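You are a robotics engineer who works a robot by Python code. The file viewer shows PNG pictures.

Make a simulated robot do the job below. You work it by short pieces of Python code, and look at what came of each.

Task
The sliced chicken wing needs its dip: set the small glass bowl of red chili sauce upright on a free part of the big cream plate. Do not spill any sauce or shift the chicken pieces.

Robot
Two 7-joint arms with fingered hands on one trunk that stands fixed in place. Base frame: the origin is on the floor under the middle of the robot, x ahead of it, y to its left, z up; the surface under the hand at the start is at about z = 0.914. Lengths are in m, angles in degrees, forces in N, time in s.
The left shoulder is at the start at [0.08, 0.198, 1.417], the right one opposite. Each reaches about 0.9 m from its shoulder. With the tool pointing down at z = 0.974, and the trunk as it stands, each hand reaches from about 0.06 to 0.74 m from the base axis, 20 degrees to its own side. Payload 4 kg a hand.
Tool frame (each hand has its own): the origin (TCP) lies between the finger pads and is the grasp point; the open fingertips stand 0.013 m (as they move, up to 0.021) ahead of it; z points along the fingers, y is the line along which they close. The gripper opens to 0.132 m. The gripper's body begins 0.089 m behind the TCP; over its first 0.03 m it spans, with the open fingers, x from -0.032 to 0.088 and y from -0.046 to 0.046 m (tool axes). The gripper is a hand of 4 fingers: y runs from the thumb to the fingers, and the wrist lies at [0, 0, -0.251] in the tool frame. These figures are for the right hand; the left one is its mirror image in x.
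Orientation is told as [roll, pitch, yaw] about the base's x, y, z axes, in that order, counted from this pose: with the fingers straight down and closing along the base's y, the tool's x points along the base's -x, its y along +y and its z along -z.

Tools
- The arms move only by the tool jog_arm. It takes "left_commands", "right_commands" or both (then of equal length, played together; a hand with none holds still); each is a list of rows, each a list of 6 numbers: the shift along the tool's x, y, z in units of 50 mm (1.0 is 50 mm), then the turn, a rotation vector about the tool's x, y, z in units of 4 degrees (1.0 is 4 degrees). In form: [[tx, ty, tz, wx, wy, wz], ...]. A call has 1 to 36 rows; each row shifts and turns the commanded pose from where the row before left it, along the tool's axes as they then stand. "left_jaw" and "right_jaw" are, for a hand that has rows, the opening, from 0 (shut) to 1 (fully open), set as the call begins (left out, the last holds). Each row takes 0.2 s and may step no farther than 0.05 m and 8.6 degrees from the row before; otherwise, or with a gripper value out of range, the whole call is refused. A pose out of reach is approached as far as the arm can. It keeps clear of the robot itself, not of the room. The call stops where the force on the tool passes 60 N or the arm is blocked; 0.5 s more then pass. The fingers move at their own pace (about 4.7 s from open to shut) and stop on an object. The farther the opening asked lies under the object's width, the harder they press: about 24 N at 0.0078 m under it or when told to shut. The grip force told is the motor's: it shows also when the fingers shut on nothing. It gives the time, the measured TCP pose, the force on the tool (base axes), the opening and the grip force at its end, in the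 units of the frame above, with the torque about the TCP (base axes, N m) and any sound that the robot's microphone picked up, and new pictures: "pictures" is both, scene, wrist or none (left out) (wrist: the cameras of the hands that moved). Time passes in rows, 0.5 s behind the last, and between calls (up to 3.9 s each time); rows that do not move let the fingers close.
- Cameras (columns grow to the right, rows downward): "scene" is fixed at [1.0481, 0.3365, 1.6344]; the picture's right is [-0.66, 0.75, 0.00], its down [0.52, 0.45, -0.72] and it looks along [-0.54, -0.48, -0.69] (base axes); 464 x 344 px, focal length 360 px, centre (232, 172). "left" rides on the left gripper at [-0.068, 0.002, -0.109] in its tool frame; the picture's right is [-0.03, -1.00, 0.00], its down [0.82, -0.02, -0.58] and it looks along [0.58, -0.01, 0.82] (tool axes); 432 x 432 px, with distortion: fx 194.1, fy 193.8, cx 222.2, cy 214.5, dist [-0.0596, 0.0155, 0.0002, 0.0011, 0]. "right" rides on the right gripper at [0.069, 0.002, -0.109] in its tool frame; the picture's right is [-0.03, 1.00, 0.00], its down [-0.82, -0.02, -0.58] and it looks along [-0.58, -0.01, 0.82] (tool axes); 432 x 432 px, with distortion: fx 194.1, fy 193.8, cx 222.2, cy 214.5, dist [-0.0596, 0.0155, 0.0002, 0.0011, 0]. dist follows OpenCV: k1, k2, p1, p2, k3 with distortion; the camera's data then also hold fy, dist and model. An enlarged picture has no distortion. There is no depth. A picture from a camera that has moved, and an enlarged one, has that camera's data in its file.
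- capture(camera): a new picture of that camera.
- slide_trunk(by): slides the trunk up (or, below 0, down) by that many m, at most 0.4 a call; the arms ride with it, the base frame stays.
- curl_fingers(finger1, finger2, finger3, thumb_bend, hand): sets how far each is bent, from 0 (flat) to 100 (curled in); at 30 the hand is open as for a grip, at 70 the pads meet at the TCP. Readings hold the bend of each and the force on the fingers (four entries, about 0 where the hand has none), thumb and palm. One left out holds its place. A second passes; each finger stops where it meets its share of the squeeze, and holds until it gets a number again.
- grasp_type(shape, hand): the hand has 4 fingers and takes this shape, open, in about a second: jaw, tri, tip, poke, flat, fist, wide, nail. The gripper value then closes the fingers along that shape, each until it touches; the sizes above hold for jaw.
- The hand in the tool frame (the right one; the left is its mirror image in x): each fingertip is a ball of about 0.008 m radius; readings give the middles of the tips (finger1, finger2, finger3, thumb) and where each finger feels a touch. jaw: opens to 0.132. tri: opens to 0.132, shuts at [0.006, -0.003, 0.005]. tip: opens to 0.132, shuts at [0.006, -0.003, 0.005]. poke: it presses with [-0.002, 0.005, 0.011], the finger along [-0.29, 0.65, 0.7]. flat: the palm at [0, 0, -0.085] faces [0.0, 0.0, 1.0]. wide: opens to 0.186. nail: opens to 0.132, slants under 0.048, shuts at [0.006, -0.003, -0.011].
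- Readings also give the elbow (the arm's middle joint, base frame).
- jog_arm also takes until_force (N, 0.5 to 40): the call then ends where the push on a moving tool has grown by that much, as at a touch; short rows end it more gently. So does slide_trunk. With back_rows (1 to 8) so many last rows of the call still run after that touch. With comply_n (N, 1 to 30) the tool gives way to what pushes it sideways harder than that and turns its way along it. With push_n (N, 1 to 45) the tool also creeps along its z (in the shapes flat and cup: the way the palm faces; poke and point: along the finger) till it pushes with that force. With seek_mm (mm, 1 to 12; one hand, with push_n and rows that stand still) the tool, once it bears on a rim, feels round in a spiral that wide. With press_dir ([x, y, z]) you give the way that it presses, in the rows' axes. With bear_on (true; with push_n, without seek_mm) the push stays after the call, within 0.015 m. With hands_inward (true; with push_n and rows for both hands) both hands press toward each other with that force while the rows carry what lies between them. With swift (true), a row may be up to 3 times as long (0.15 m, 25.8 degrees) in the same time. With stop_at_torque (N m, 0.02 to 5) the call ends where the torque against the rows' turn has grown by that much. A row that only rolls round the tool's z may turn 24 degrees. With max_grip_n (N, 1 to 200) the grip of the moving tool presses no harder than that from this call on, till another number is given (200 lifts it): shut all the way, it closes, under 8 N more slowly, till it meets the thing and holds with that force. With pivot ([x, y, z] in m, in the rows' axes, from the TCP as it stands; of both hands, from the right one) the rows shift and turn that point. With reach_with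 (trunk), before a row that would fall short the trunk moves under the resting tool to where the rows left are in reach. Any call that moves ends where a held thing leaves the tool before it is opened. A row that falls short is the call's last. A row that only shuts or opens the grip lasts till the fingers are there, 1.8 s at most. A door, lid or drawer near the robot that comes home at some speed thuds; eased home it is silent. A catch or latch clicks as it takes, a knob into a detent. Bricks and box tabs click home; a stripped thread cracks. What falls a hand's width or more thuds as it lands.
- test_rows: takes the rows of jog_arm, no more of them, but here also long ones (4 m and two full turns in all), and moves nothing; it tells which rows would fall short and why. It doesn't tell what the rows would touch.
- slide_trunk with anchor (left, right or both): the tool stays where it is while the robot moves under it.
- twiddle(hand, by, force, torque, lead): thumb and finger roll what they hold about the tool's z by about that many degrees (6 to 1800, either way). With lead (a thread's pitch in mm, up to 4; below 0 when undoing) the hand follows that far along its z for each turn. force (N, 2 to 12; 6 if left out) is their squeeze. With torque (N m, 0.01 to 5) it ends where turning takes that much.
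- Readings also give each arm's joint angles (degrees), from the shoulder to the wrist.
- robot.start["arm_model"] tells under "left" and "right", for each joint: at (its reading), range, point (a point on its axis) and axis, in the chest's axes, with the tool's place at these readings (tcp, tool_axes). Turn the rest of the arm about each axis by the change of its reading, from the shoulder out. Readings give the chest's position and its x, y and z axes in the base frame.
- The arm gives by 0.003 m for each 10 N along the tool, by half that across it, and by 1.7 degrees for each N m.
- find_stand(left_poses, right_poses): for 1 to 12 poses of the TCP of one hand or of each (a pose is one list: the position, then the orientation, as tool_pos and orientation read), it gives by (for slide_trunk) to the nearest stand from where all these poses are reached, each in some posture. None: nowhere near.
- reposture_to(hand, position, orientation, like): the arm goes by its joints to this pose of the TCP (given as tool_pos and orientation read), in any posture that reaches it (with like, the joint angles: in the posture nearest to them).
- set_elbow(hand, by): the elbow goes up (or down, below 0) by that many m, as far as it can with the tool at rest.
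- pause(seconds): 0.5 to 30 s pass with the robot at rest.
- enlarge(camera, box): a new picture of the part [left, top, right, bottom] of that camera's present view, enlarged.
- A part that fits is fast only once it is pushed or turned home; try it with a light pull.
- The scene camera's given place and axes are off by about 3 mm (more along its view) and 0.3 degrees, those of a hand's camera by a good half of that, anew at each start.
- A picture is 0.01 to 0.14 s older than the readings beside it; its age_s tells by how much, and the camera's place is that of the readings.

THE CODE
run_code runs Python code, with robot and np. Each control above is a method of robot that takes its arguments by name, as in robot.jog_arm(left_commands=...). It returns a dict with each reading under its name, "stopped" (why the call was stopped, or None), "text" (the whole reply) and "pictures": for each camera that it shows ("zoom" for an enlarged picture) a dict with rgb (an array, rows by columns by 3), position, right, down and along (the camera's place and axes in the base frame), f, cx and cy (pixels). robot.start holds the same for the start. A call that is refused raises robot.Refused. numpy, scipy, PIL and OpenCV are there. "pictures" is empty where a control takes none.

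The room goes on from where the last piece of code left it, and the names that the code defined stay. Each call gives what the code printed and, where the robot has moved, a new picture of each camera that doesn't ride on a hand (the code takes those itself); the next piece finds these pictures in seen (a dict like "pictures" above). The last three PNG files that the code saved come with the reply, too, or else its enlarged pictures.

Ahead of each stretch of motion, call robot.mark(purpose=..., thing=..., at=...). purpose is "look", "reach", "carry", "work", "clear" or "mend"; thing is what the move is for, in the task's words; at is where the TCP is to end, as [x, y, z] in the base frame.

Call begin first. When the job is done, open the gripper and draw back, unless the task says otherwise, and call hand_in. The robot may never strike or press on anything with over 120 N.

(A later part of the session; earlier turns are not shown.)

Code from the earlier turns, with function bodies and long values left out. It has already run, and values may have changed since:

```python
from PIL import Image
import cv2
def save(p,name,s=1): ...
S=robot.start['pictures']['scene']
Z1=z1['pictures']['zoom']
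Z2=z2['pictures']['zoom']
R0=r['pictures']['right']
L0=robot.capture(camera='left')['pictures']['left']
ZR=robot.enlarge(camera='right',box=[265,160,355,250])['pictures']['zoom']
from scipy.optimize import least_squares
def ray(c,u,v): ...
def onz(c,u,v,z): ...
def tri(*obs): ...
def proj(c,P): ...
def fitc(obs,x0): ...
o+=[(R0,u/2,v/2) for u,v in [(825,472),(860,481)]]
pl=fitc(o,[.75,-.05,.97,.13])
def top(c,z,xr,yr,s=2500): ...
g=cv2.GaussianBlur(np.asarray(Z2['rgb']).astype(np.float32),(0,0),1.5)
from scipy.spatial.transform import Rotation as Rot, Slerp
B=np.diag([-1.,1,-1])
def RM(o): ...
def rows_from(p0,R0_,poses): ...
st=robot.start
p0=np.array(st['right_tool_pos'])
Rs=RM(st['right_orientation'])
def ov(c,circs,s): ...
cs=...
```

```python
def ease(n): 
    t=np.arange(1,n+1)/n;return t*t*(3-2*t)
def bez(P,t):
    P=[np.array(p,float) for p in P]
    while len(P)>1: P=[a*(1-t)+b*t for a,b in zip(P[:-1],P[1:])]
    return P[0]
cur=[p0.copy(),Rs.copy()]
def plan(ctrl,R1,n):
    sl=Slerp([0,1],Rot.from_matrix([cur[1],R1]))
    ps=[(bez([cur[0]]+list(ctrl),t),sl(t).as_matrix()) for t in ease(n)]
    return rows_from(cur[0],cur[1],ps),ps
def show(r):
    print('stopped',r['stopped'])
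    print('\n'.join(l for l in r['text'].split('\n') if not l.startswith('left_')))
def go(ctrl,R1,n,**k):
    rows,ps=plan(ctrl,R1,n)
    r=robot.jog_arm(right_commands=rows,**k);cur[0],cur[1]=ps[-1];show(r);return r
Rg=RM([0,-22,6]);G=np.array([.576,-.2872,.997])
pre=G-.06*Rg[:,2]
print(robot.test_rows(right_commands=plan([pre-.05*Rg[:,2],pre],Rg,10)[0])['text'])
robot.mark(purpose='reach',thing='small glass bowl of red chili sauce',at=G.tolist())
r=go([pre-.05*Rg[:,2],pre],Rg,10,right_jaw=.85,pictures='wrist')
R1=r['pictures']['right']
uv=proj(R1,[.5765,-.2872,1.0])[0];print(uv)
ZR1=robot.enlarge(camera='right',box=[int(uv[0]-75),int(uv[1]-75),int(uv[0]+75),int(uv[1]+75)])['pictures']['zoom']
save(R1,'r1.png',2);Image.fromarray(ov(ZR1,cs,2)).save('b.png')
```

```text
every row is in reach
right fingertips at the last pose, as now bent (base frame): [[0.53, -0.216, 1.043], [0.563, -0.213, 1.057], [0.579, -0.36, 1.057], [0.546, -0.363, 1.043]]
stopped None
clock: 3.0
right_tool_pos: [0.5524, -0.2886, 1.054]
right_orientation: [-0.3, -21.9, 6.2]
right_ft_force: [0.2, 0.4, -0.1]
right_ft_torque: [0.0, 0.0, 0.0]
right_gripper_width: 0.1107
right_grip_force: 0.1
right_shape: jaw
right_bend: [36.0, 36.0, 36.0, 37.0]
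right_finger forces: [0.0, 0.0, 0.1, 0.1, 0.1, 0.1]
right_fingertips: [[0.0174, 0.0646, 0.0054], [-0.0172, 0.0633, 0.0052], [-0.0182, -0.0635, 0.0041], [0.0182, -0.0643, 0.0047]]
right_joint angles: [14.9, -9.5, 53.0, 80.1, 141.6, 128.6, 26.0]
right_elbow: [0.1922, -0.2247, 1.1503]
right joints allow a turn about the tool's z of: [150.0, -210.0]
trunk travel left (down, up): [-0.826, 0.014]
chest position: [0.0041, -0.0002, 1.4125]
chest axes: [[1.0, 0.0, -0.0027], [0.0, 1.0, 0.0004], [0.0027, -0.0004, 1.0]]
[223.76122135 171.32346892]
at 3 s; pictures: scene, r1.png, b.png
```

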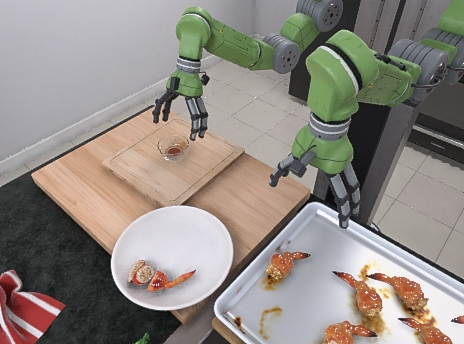

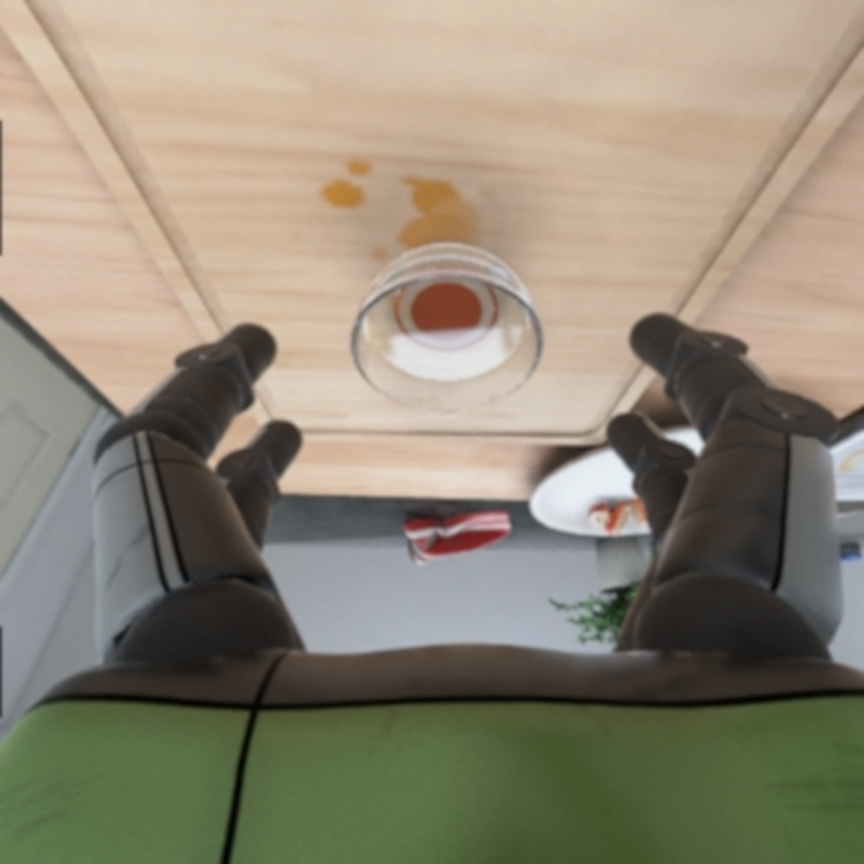

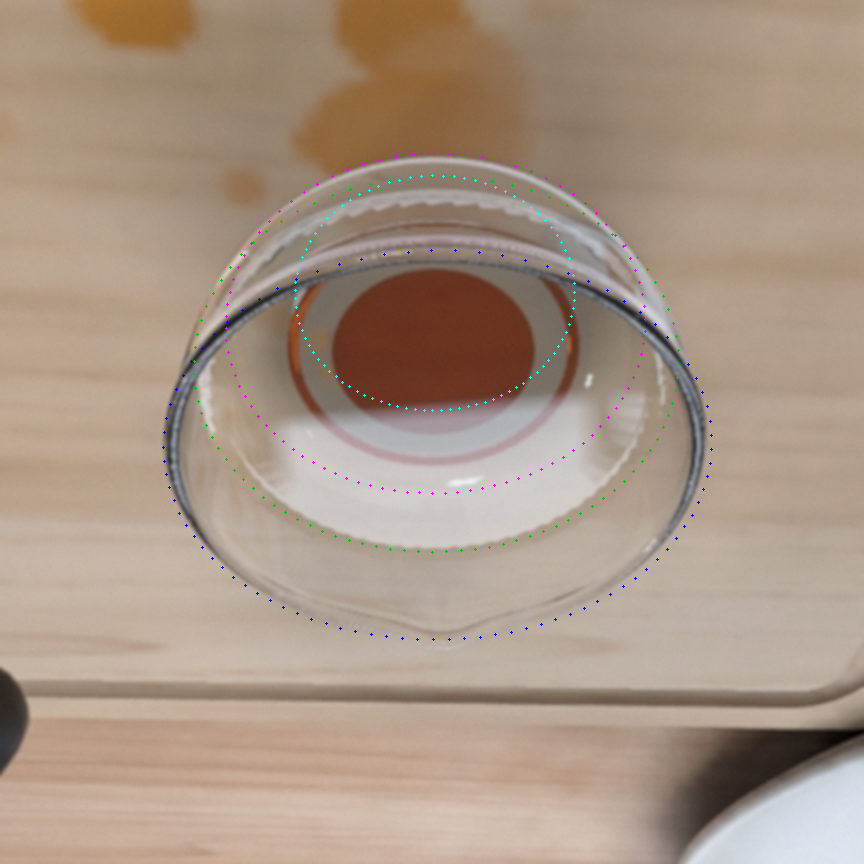

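```python
o=[(Z1,u/3,v/3) for u,v in [(414,450),(440,372),(500,315),(600,268),(720,252),(820,263),(900,303),(945,360),(953,410),(930,477),(860,535),(760,578)]]
o2=[(ZR,u/2,v/2) for u,v in [(152,540),(170,605),(220,655),(175,450),(250,362),(370,295),(480,274),(580,293),(645,345),(671,420)]]
o3=[(ZR1,u/2,v/2) for u,v in [(165,450),(185,372),(250,303),(340,265),(440,254),(540,268),(630,310),(690,380),(706,440),(690,510),(640,570),(570,604),(300,602),(230,568),(182,515)]]
print(fitc(o+o2+o3,[.58,-.29,1.01,.04]))
print(fitc(o2+o3,[.58,-.29,1.01,.04]))
print('sauce',tri((Z1,234.5,183),(ZR,350/2,406/2),(ZR1,434/2,351/2)))
print('spout',tri((Z1,160,193),(ZR,380/2,708/2),(ZR1,442/2,640/2)))
print('stain',tri((ZR,173/2,274/2),(ZR1,244/2,187/2)),tri((ZR,118/2,143/2),(R1,343/2,193/2)))
```

```text
(array([ 0.5761, -0.2875,  1.0093,  0.042 ]), array([ 0.002 ,  0.0013,  0.0007,  0.0006,  0.0001,  0.0004, -0.0003,
       -0.0007, -0.0007,  0.0001, -0.0002,  0.0006, -0.0002, -0.0001,
       -0.0003, -0.0003, -0.0006, -0.0001,  0.0007,  0.0012,  0.0013,
        0.0012, -0.0001, -0.0001, -0.    , -0.0004, -0.0007, -0.0007,
       -0.0005, -0.0005, -0.0002,  0.0001,  0.0003, -0.0014, -0.0024,
       -0.0004,  0.0002]))
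(array([ 0.5753, -0.2874,  1.0097,  0.0416]), array([ 0.0005,  0.0007,  0.0006,  0.0001, -0.0004, -0.0002,  0.0005,
        0.0009,  0.001 ,  0.001 ,  0.0002,  0.0001,  0.    , -0.0004,
       -0.0008, -0.0009, -0.0006, -0.0006, -0.0002,  0.0002,  0.0005,
       -0.0011, -0.0018,  0.0001,  0.0006]))
sauce (array([ 0.5756, -0.2878,  0.9804]), [np.float64(0.0017), np.float64(0.0012), np.float64(0.0008)])
spout (array([ 0.6235, -0.2819,  1.0081]), [np.float64(0.0016), np.float64(0.0016), np.float64(0.0015)])
stain (array([ 0.5531, -0.3196,  0.97  ]), [np.float64(0.0002), np.float64(0.0002)]) (array([ 0.5279, -0.3328,  0.969 ]), [np.float64(0.0001), np.float64(0.0001)])
at 3 s; pictures: none, as the robot has not moved
```

```python
G=np.array([.5745,-.2884,.997])
robot.mark(purpose='reach',thing='small glass bowl of red chili sauce',at=G.tolist())
r=go([G],Rg,6)
if r['stopped'] is None and np.linalg.norm(np.array(r['right_tool_pos'])-G)<.004 and max(r['right_finger forces'])<.6:
    r=robot.jog_arm(right_commands=[[0]*6],right_jaw=0.,max_grip_n=10,pictures='wrist');show(r)
    R2=r['pictures']['right'];save(R2,'r2.png',2)
Z3=robot.enlarge(camera='scene',box=[134,105,214,175])['pictures']['zoom'];save(Z3,'z3.png',2)
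ZR2=robot.enlarge(camera='right',box=[122,100,322,300])['pictures']['zoom'];Image.fromarray(ov(ZR2,cs,2)).save('b.png')
```

```text
stopped None
clock: 4.7
right_tool_pos: [0.5737, -0.2882, 0.9995]
right_orientation: [-0.3, -21.9, 6.2]
right_ft_force: [-0.6, 1.6, 0.2]
right_ft_torque: [-0.03, -0.01, 0.0]
right_gripper_width: 0.1107
right_grip_force: 0.0
right_shape: jaw
right_bend: [36.0, 36.0, 36.0, 37.0]
right_finger forces: [0.1, 0.1, 0.0, 0.0, 0.0, 0.0]
right_fingertips: [[0.0174, 0.0646, 0.0054], [-0.0172, 0.0633, 0.0052], [-0.0182, -0.0635, 0.0041], [0.0182, -0.0643, 0.0047]]
right_joint angles: [14.1, -5.0, 43.3, 76.9, 148.8, 115.6, 33.2]
right_elbow: [0.1926, -0.2274, 1.1369]
right joints allow a turn about the tool's z of: [140.0, -210.0]
trunk travel left (down, up): [-0.826, 0.014]
chest position: [0.0042, -0.0002, 1.4125]
chest axes: [[1.0, 0.0, -0.0028], [0.0, 1.0, 0.0004], [0.0028, -0.0004, 1.0]]
stopped None
clock: 7.6
right_tool_pos: [0.5736, -0.2883, 0.9991]
right_orientation: [-0.3, -21.9, 6.2]
right_ft_force: [0.9, -0.7, -0.3]
right_mean force: [0.01, 0.29, -0.07]
right_ft_torque: [0.0, 0.03, 0.02]
right_gripper_width: 0.0653
right_grip_force: 9.4
right_shape: jaw
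right_bend: [52.0, 48.0, 48.0, 51.0]
right_finger forces: [7.5, 9.2, 8.4, 0.0, 7.6, 0.0]
right_fingertips: [[0.0181, 0.0381, 0.0048], [-0.018, 0.0438, 0.0053], [-0.0181, -0.0449, 0.0052], [0.019, -0.0391, 0.0055]]
right_touch: [[0.014, 0.034, 0.0049], [-0.0173, 0.0398, 0.0045], [-0.0184, -0.0387, 0.0043], [0.0162, -0.0339, 0.0047]]
right_joint angles: [14.1, -5.0, 43.2, 77.0, 148.8, 115.6, 33.2]
right_elbow: [0.1926, -0.2274, 1.1369]
right joints allow a turn about the tool's z of: [140.0, -210.0]
trunk travel left (down, up): [-0.826, 0.014]
chest position: [0.0043, -0.0003, 1.4125]
chest axes: [[1.0, 0.0, -0.0029], [0.0, 1.0, 0.0004], [0.0029, -0.0004, 1.0]]
at 8 s; pictures: scene, r2.png, z3.png, b.png
```

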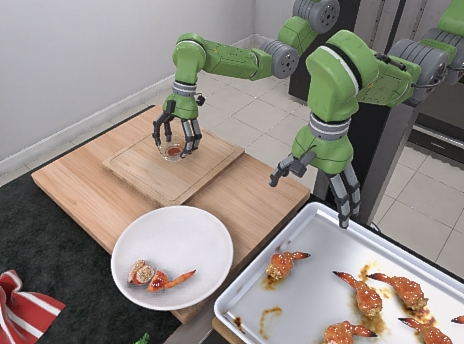

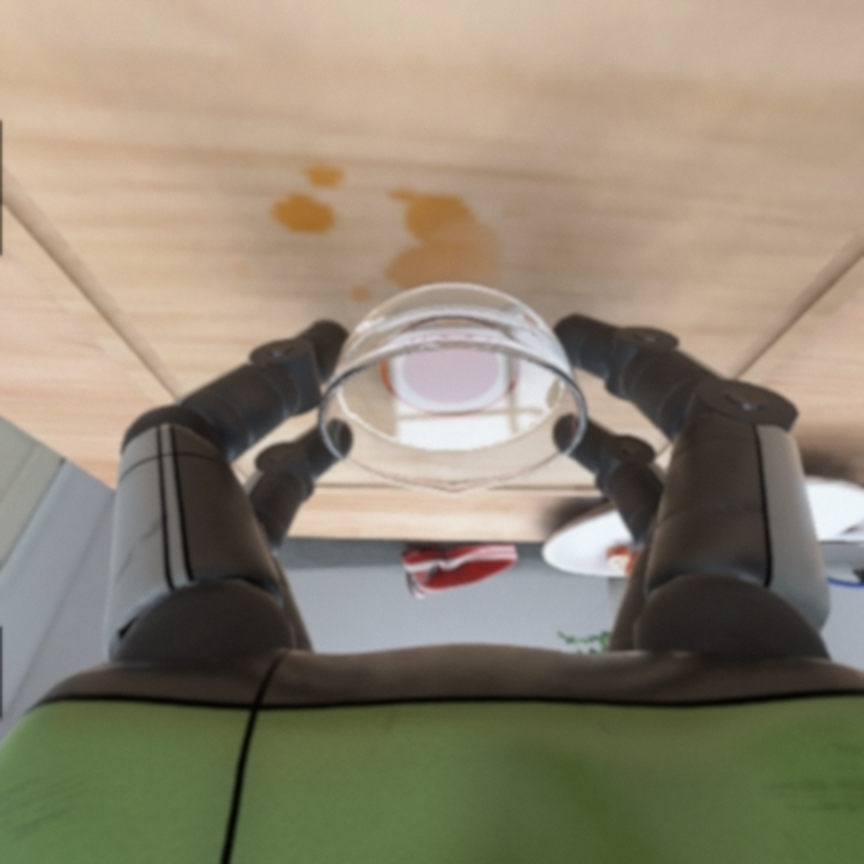

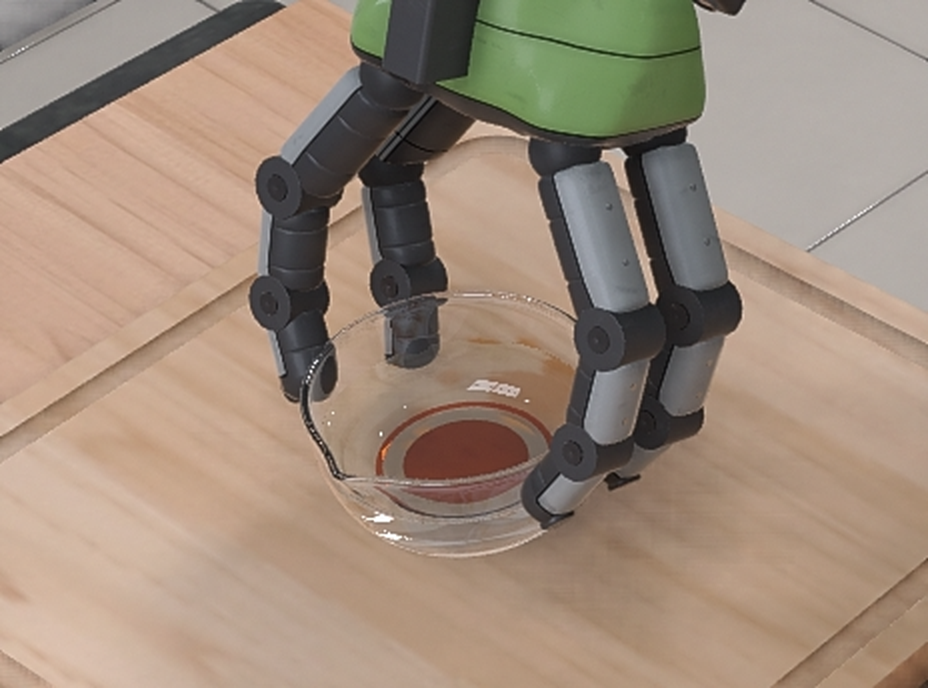

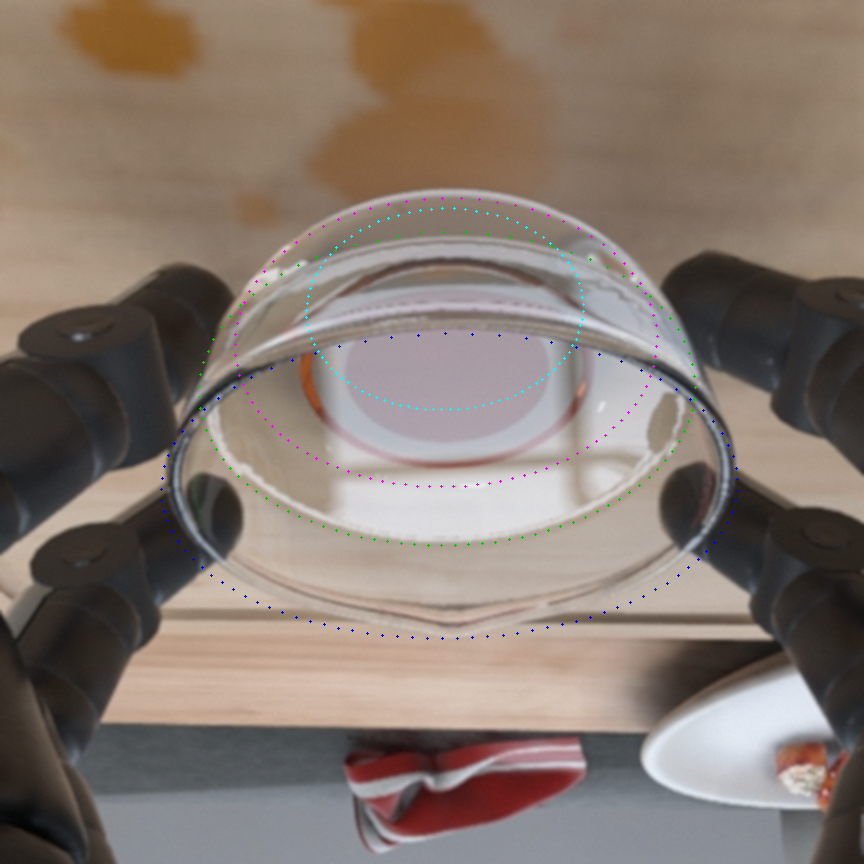

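```python
T=np.array([.761,-.072,.985]);Rp=RM([0,-22,14])
robot.mark(purpose='carry',thing='small glass bowl of red chili sauce',at=T.tolist())
r=go([G+[0,0,.025],G+[.004,.004,.045]],Rg,6,pictures='wrist')
ZR3=robot.enlarge(camera='right',box=[122,100,322,300])['pictures']['zoom'];save(ZR3,'b.png',2)
Z3=robot.enlarge(camera='scene',box=[134,105,214,175])['pictures']['zoom'];save(Z3,'z3.png',2)
ctrl=[cur[0]+[.03,.035,.015],T+[-.005,-.005,.075],T+[0,0,.02]]
rows,ps=plan(ctrl,Rp,18)
print(robot.test_rows(right_commands=rows+rows_from(*ps[-1],[(T-[0,0,.012],Rp)]))['text'])
print(np.round([p for p,_ in ps],3))
```

```text
stopped None
clock: 9.3
right_tool_pos: [0.5768, -0.283, 1.0431]
right_orientation: [-0.3, -21.9, 6.2]
right_ft_force: [-0.6, -0.2, -1.5]
right_ft_torque: [0.01, -0.01, 0.02]
right_gripper_width: 0.0653
right_grip_force: 9.7
right_shape: jaw
right_bend: [52.0, 48.0, 48.0, 51.0]
right_finger forces: [7.5, 8.9, 8.4, 0.1, 7.6, 0.0]
right_fingertips: [[0.0181, 0.0381, 0.0048], [-0.018, 0.0438, 0.0053], [-0.0181, -0.0449, 0.0052], [0.019, -0.0391, 0.0055]]
right_touch: [[0.0153, 0.0353, 0.0044], [-0.0171, 0.0391, 0.0037], [-0.018, -0.039, 0.0033], [0.0163, -0.0338, 0.0054]]
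right_joint angles: [13.3, -4.2, 48.8, 76.8, 143.4, 124.7, 29.5]
right_elbow: [0.209, -0.2296, 1.1506]
right joints allow a turn about the tool's z of: [140.0, -210.0]
trunk travel left (down, up): [-0.826, 0.014]
chest position: [0.0044, -0.0003, 1.4125]
chest axes: [[1.0, 0.0, -0.003], [0.0, 1.0, 0.0004], [0.003, -0.0004, 1.0]]
every row is in reach
right fingertips at the last pose, as now bent (base frame): [[0.736, -0.037, 0.964], [0.767, -0.023, 0.977], [0.789, -0.11, 0.977], [0.754, -0.112, 0.963]]
[[ 0.579 -0.283  1.042]
 [ 0.582 -0.28   1.043]
 [ 0.587 -0.274  1.045]
 [ 0.595 -0.265  1.047]
 [ 0.606 -0.252  1.049]
 [ 0.621 -0.235  1.05 ]
 [ 0.639 -0.214  1.051]
 [ 0.658 -0.191  1.051]
 [ 0.679 -0.167  1.05 ]
 [ 0.699 -0.143  1.047]
 [ 0.718 -0.122  1.043]
 [ 0.733 -0.104  1.037]
 [ 0.745 -0.091  1.03 ]
 [ 0.753 -0.081  1.023]
 [ 0.758 -0.076  1.016]
 [ 0.76  -0.073  1.01 ]
 [ 0.761 -0.072  1.006]
 [ 0.761 -0.072  1.005]]
at 9 s; pictures: scene, b.png, z3.png
```

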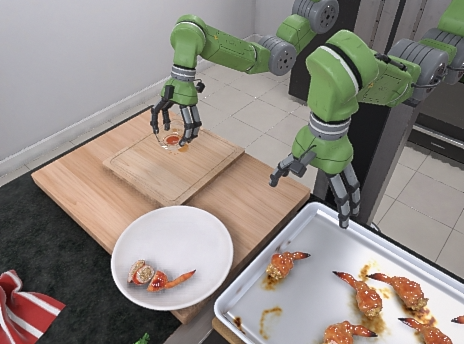

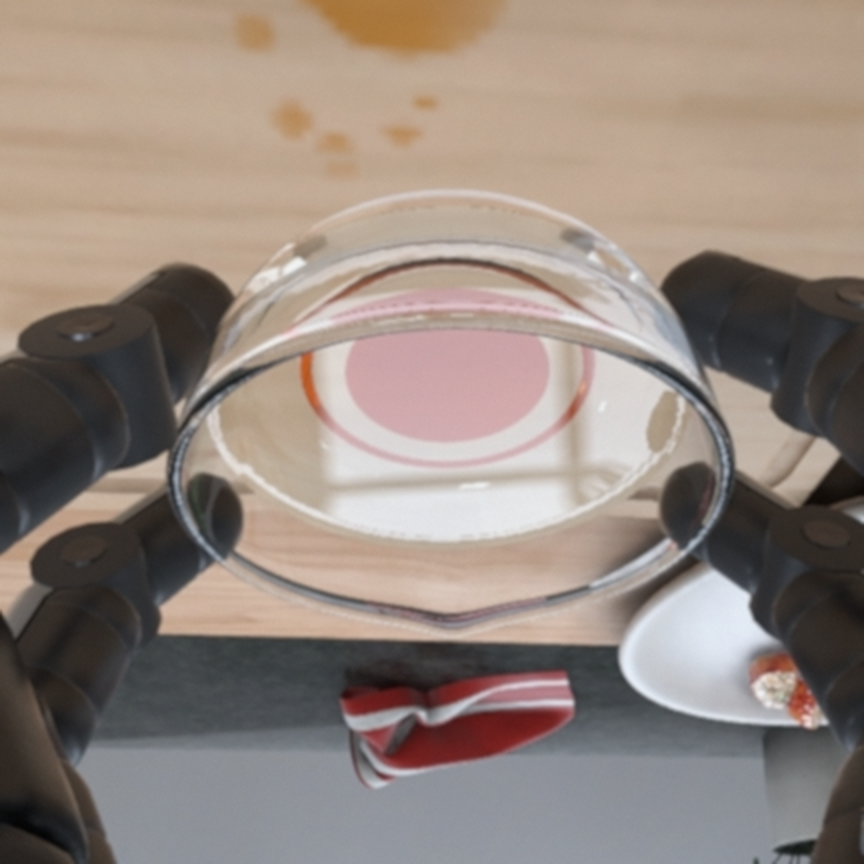

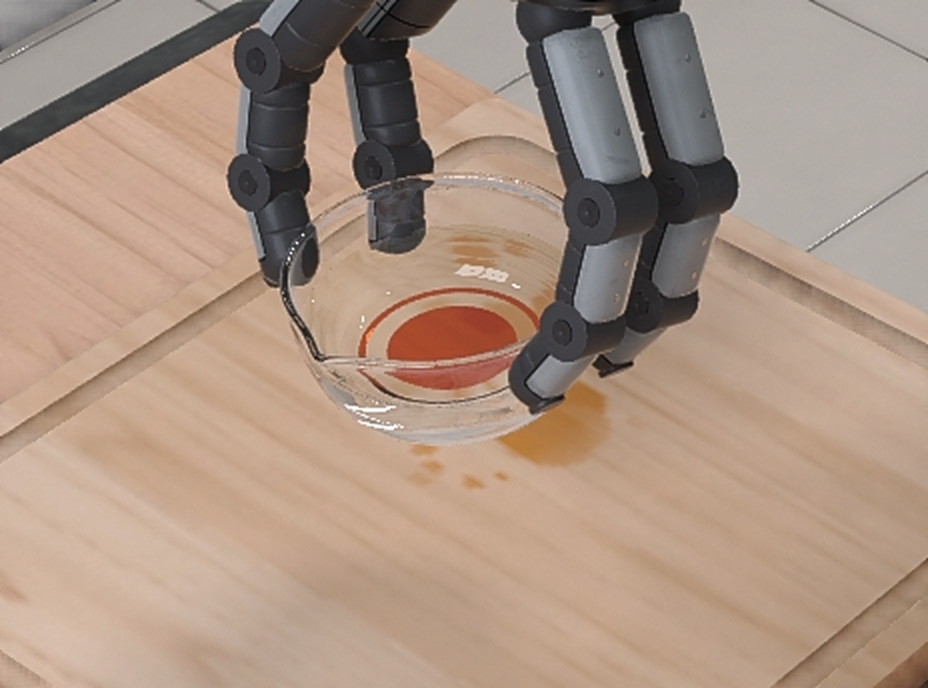

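```python
r=go(ctrl,Rp,18,pictures='wrist')
R4=r['pictures']['right'];save(R4,'r4.png',2)
ZR4=robot.enlarge(camera='right',box=[122,100,322,300])['pictures']['zoom'];save(ZR4,'b.png',2)
Z4=robot.enlarge(camera='scene',box=[100,190,245,325])['pictures']['zoom'];save(Z4,'z4.png',3)
```

```text
stopped None
clock: 13.8
right_tool_pos: [0.7585, -0.0697, 1.0075]
right_orientation: [0.3, -22.1, 14.0]
right_ft_force: [-0.6, -0.5, -0.9]
right_ft_torque: [0.0, 0.01, 0.0]
right_gripper_width: 0.0653
right_grip_force: 9.6
right_shape: jaw
right_bend: [52.0, 48.0, 48.0, 51.0]
right_finger forces: [7.5, 9.0, 8.3, 0.0, 7.6, 0.0]
right_fingertips: [[0.0181, 0.0381, 0.0048], [-0.018, 0.0438, 0.0053], [-0.0181, -0.0449, 0.0052], [0.019, -0.0391, 0.0055]]
right_touch: [[0.015, 0.0337, 0.0054], [-0.0174, 0.0393, 0.0045], [-0.0179, -0.0404, 0.0051], [0.0155, -0.0333, 0.0051]]
right_joint angles: [-10.1, 46.6, 13.4, 35.9, 156.2, 87.6, 60.2]
right_elbow: [0.3628, -0.1483, 1.2475]
right joints allow a turn about the tool's z of: [110.0, -230.0]
trunk travel left (down, up): [-0.826, 0.014]
chest position: [0.0055, 0.0011, 1.416]
chest axes: [[1.0, 0.0, -0.0039], [0.0, 1.0, -0.0002], [0.0039, 0.0002, 1.0]]
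at 14 s; pictures: scene, r4.png, b.png, z4.png
```

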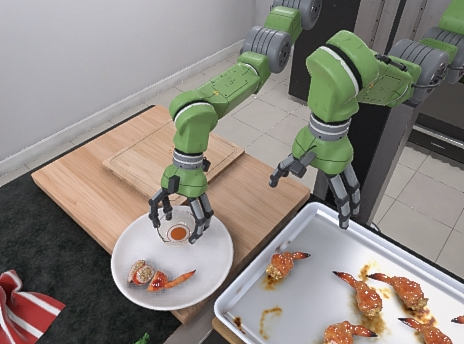

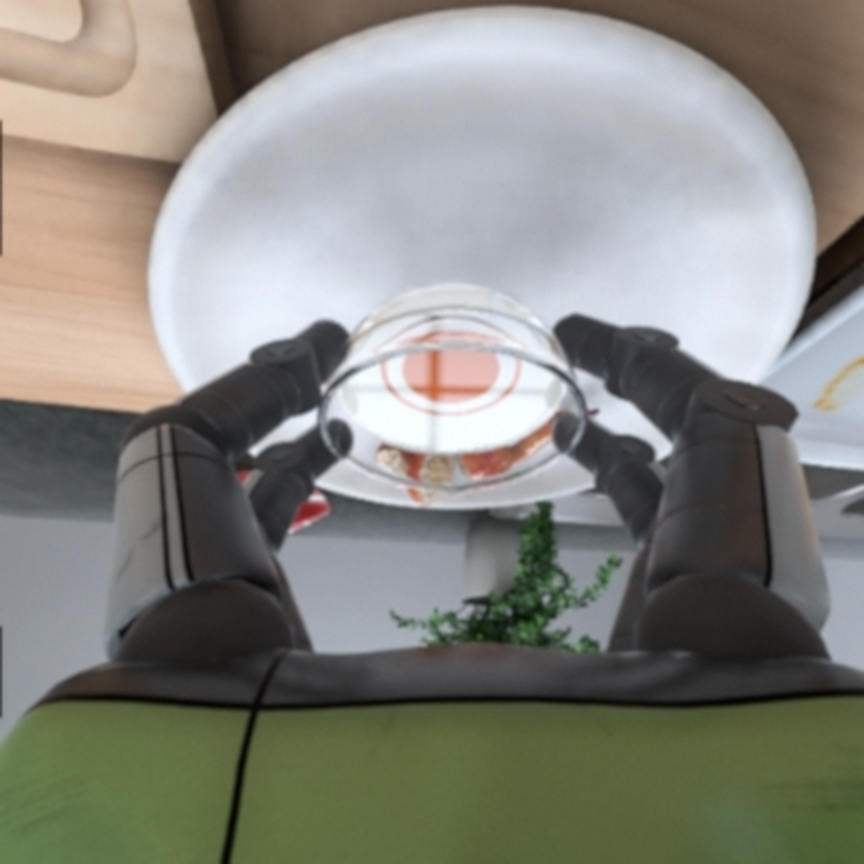

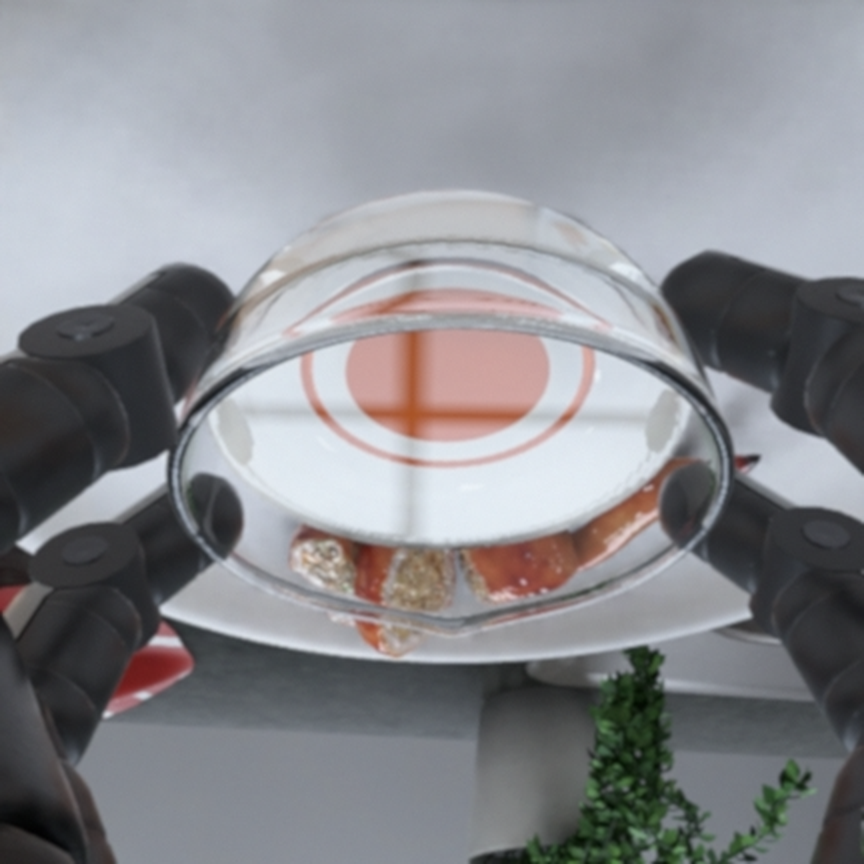

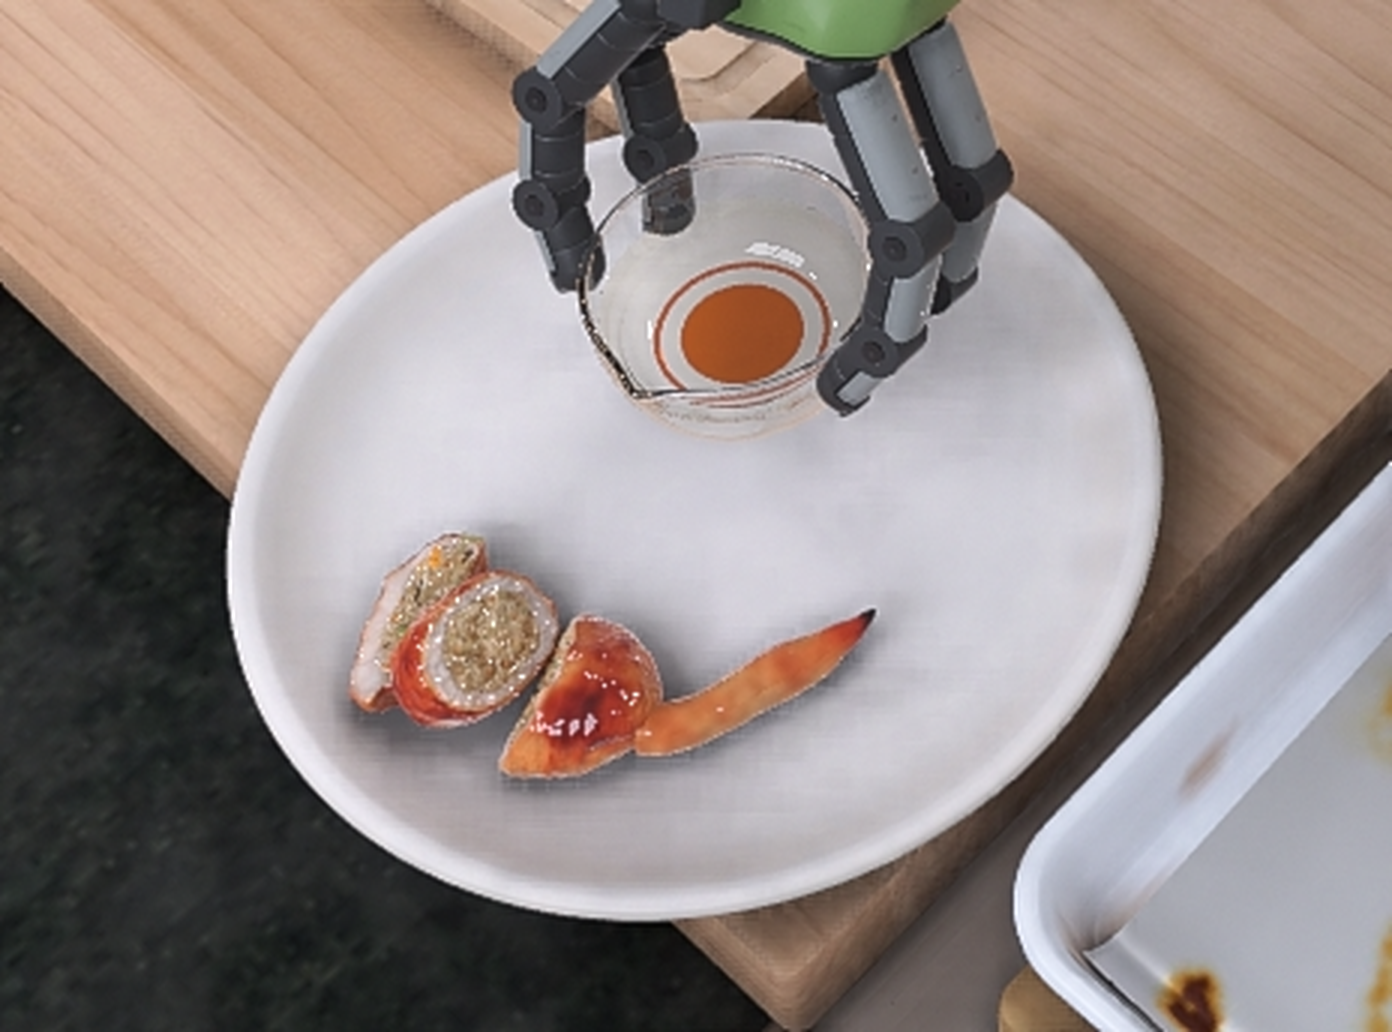

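```python
dz=np.cumsum([.003,.004,.004,.003]+[.002]*10)
ps=[(cur[0]+np.array([.003*min(1,d/.014),0,-d]),Rp) for d in dz]
rows=rows_from(cur[0],cur[1],ps)
t=robot.test_rows(right_commands=rows)['text'];print(t)
if t.startswith('every'):
    r=robot.jog_arm(right_commands=rows,until_force=2.5,pictures='wrist');show(r)
    ZR5=robot.enlarge(camera='right',box=[122,100,322,300])['pictures']['zoom'];save(ZR5,'b.png',2)
    Z5=robot.enlarge(camera='scene',box=[100,190,245,325])['pictures']['zoom'];save(Z5,'z4.png',3)
```

```text
every row is in reach
right fingertips at the last pose, as now bent (base frame): [[0.74, -0.037, 0.962], [0.771, -0.023, 0.975], [0.792, -0.109, 0.975], [0.758, -0.112, 0.961]]
stopped stopped in row 8 (right hand): the force on the tool changed by as much as was asked; the commanded pose now lies on the row's line, as far along as the tool got
clock: 16.0
right_tool_pos: [0.7624, -0.0707, 0.9896]
right_orientation: [0.0, -22.0, 14.2]
right_ft_force: [-1.0, 0.4, -0.4]
right_ft_torque: [-0.01, 0.0, -0.01]
right_gripper_width: 0.0653
right_grip_force: 9.4
right_shape: jaw
right_bend: [52.0, 48.0, 48.0, 51.0]
right_finger forces: [7.2, 9.3, 9.1, 0.0, 7.8, 0.1]
right_fingertips: [[0.0181, 0.0381, 0.0048], [-0.018, 0.0438, 0.0053], [-0.0181, -0.0449, 0.0052], [0.018, -0.0393, 0.005]]
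right_touch: [[0.0146, 0.0337, 0.0051], [-0.0167, 0.0387, 0.0039], [-0.0187, -0.0386, 0.0041], [0.0149, -0.0342, 0.0047]]
right_joint angles: [-10.1, 49.4, 9.6, 33.1, 157.7, 82.8, 61.9]
right_elbow: [0.3642, -0.1486, 1.2513]
right joints allow a turn about the tool's z of: [110.0, -240.0]
trunk travel left (down, up): [-0.826, 0.014]
chest position: [0.0057, 0.0011, 1.4159]
chest axes: [[1.0, 0.0, -0.004], [0.0, 1.0, -0.0002], [0.004, 0.0002, 1.0]]
stopped in row 8 (right hand): the force on the tool changed by as much as was asked; the commanded pose now lies on the row's line, as far along as the tool got
at 16 s; pictures: scene, b.png, z4.png
```

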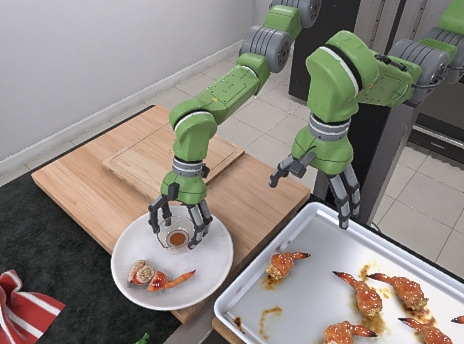

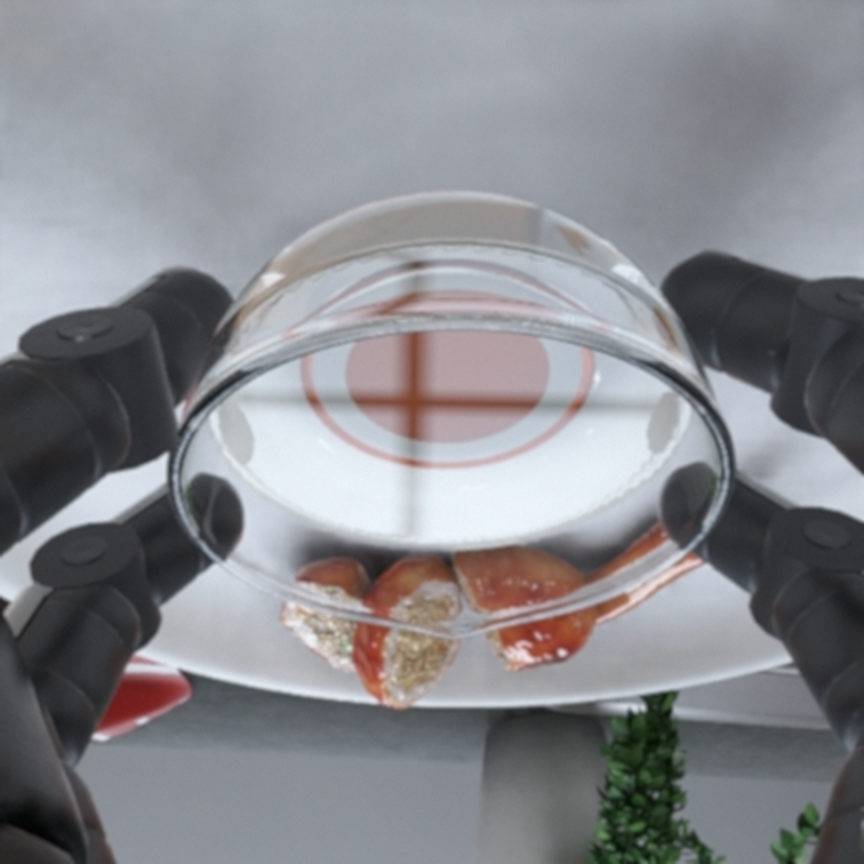

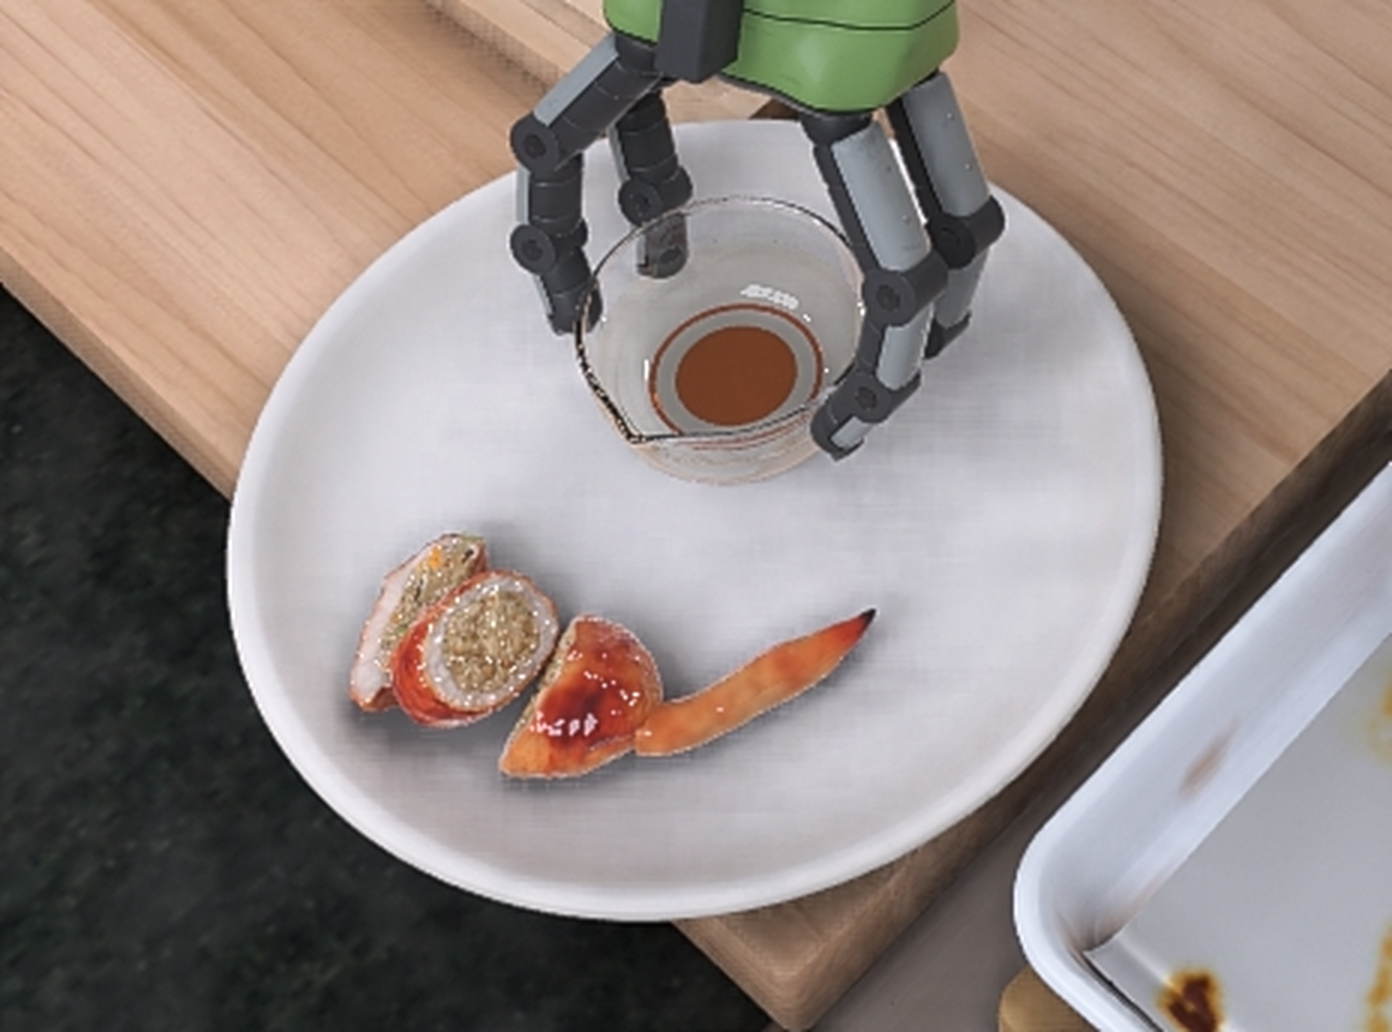

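```python
cur[0]=np.array(r['right_tool_pos']);cur[1]=Rp
E=cur[0]+np.array([-.10,-.055,.15])
robot.mark(purpose='clear',thing='small glass bowl of red chili sauce',at=E.tolist())
r=robot.jog_arm(right_commands=[[0]*6],right_jaw=.78);show(r)
ctrl=[cur[0]+[-.015,-.004,.09],E]
t=robot.test_rows(right_commands=plan(ctrl,Rp,10)[0])['text'];print(t)
if r['right_gripper_width']>.095 and max(r['right_finger forces'])<.6 and t.startswith('every'):
    r=go(ctrl,Rp,10,pictures='wrist')
    R6=r['pictures']['right']
    uv=proj(R6,[.78,-.065,.98])[0]
    ZR6=robot.enlarge(camera='right',box=[int(uv[0]-60),int(uv[1]-60),int(uv[0]+60),int(uv[1]+60)])['pictures']['zoom']
    Image.fromarray(ov(ZR6,[((.7643,-.0698,1.0,.042),(0,0,255))],2)).save('b.png')
Z6=robot.enlarge(camera='scene',box=[100,190,245,325])['pictures']['zoom'];save(Z6,'z4.png',3)
```

```text
stopped None
clock: 17.6
right_tool_pos: [0.7624, -0.0708, 0.9894]
right_orientation: [-0.2, -22.1, 14.3]
right_ft_force: [-0.4, -0.1, 0.2]
right_mean force: [0.15, 0.1, -0.05]
right_ft_torque: [0.01, 0.02, -0.04]
right_gripper_width: 0.1029
right_grip_force: 0.1
right_shape: jaw
right_bend: [39.0, 39.0, 39.0, 39.0]
right_finger forces: [0.0, 0.0, 0.0, 0.0, 0.0, 0.0]
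right_fingertips: [[0.0182, 0.0591, 0.0056], [-0.0177, 0.0607, 0.0051], [-0.0174, -0.0603, 0.0054], [0.0181, -0.0594, 0.0049]]
right_joint angles: [-10.1, 49.4, 9.5, 33.1, 157.8, 82.6, 61.9]
right_elbow: [0.3642, -0.1486, 1.2513]
right joints allow a turn about the tool's z of: [110.0, -240.0]
trunk travel left (down, up): [-0.826, 0.014]
chest position: [0.0053, 0.0011, 1.416]
chest axes: [[1.0, 0.0, -0.0037], [0.0, 1.0, -0.0002], [0.0037, 0.0002, 1.0]]
every row is in reach
right fingertips at the last pose, as now bent (base frame): [[0.634, -0.072, 1.128], [0.666, -0.063, 1.142], [0.695, -0.179, 1.142], [0.663, -0.187, 1.128]]
stopped None
clock: 20.1
right_tool_pos: [0.6624, -0.1256, 1.1402]
right_orientation: [-0.2, -22.2, 14.3]
right_ft_force: [-0.1, 0.2, 0.3]
right_ft_torque: [0.02, -0.01, -0.02]
right_gripper_width: 0.1032
right_grip_force: 0.1
right_shape: jaw
right_bend: [39.0, 39.0, 39.0, 39.0]
right_finger forces: [0.1, 0.0, 0.0, 0.1, 0.0, 0.0]
right_fingertips: [[0.0182, 0.0591, 0.0056], [-0.0177, 0.0607, 0.0051], [-0.0174, -0.0603, 0.0054], [0.0181, -0.0594, 0.0049]]
right_joint angles: [-5.8, 17.8, 48.9, 59.4, 135.4, 131.0, 35.3]
right_elbow: [0.2978, -0.1771, 1.223]
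right joints allow a turn about the tool's z of: [140.0, -220.0]
trunk travel left (down, up): [-0.826, 0.014]
chest position: [0.0042, -0.0001, 1.4165]
chest axes: [[1.0, 0.0, -0.0033], [0.0, 1.0, 0.0], [0.0033, 0.0, 1.0]]
at 20 s; pictures: scene, b.png, z4.png
```

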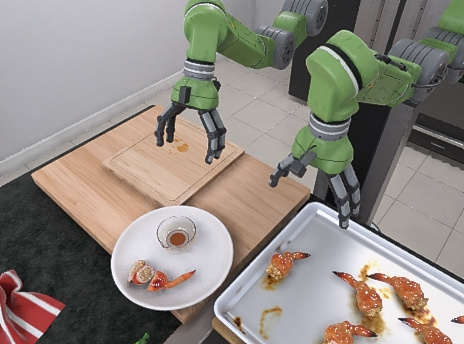

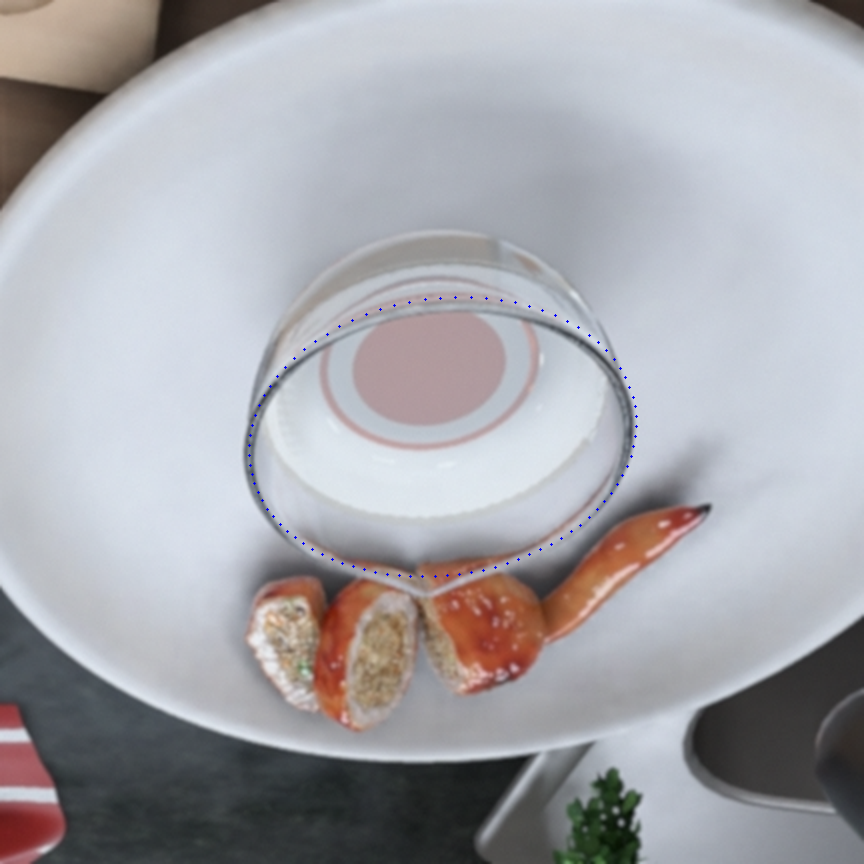

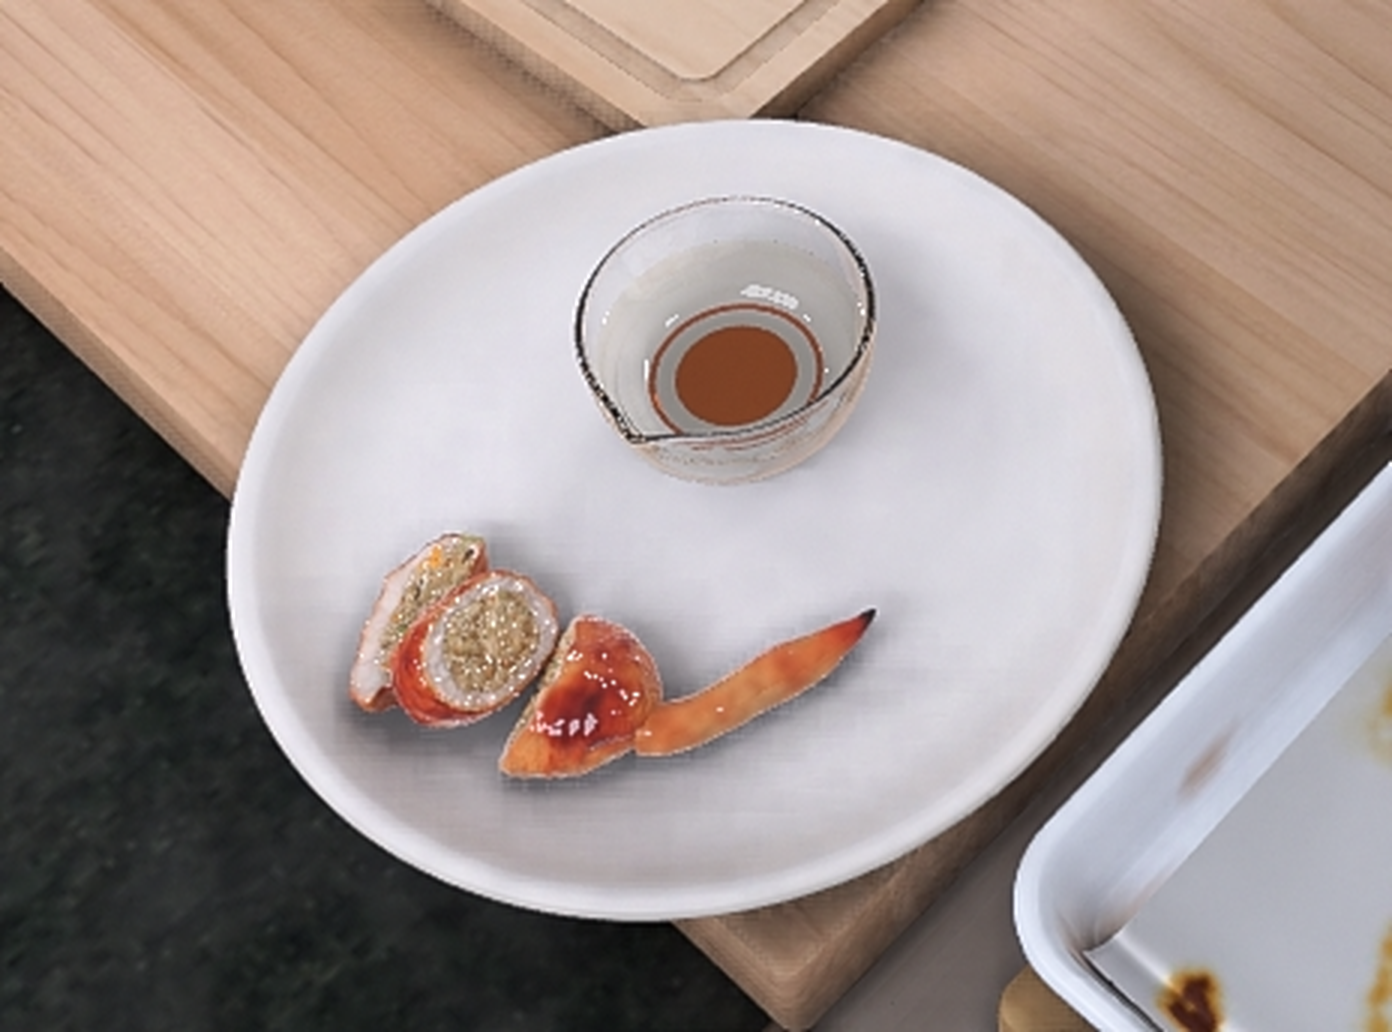

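Request:
hand_in()

```text
Handed in.
```

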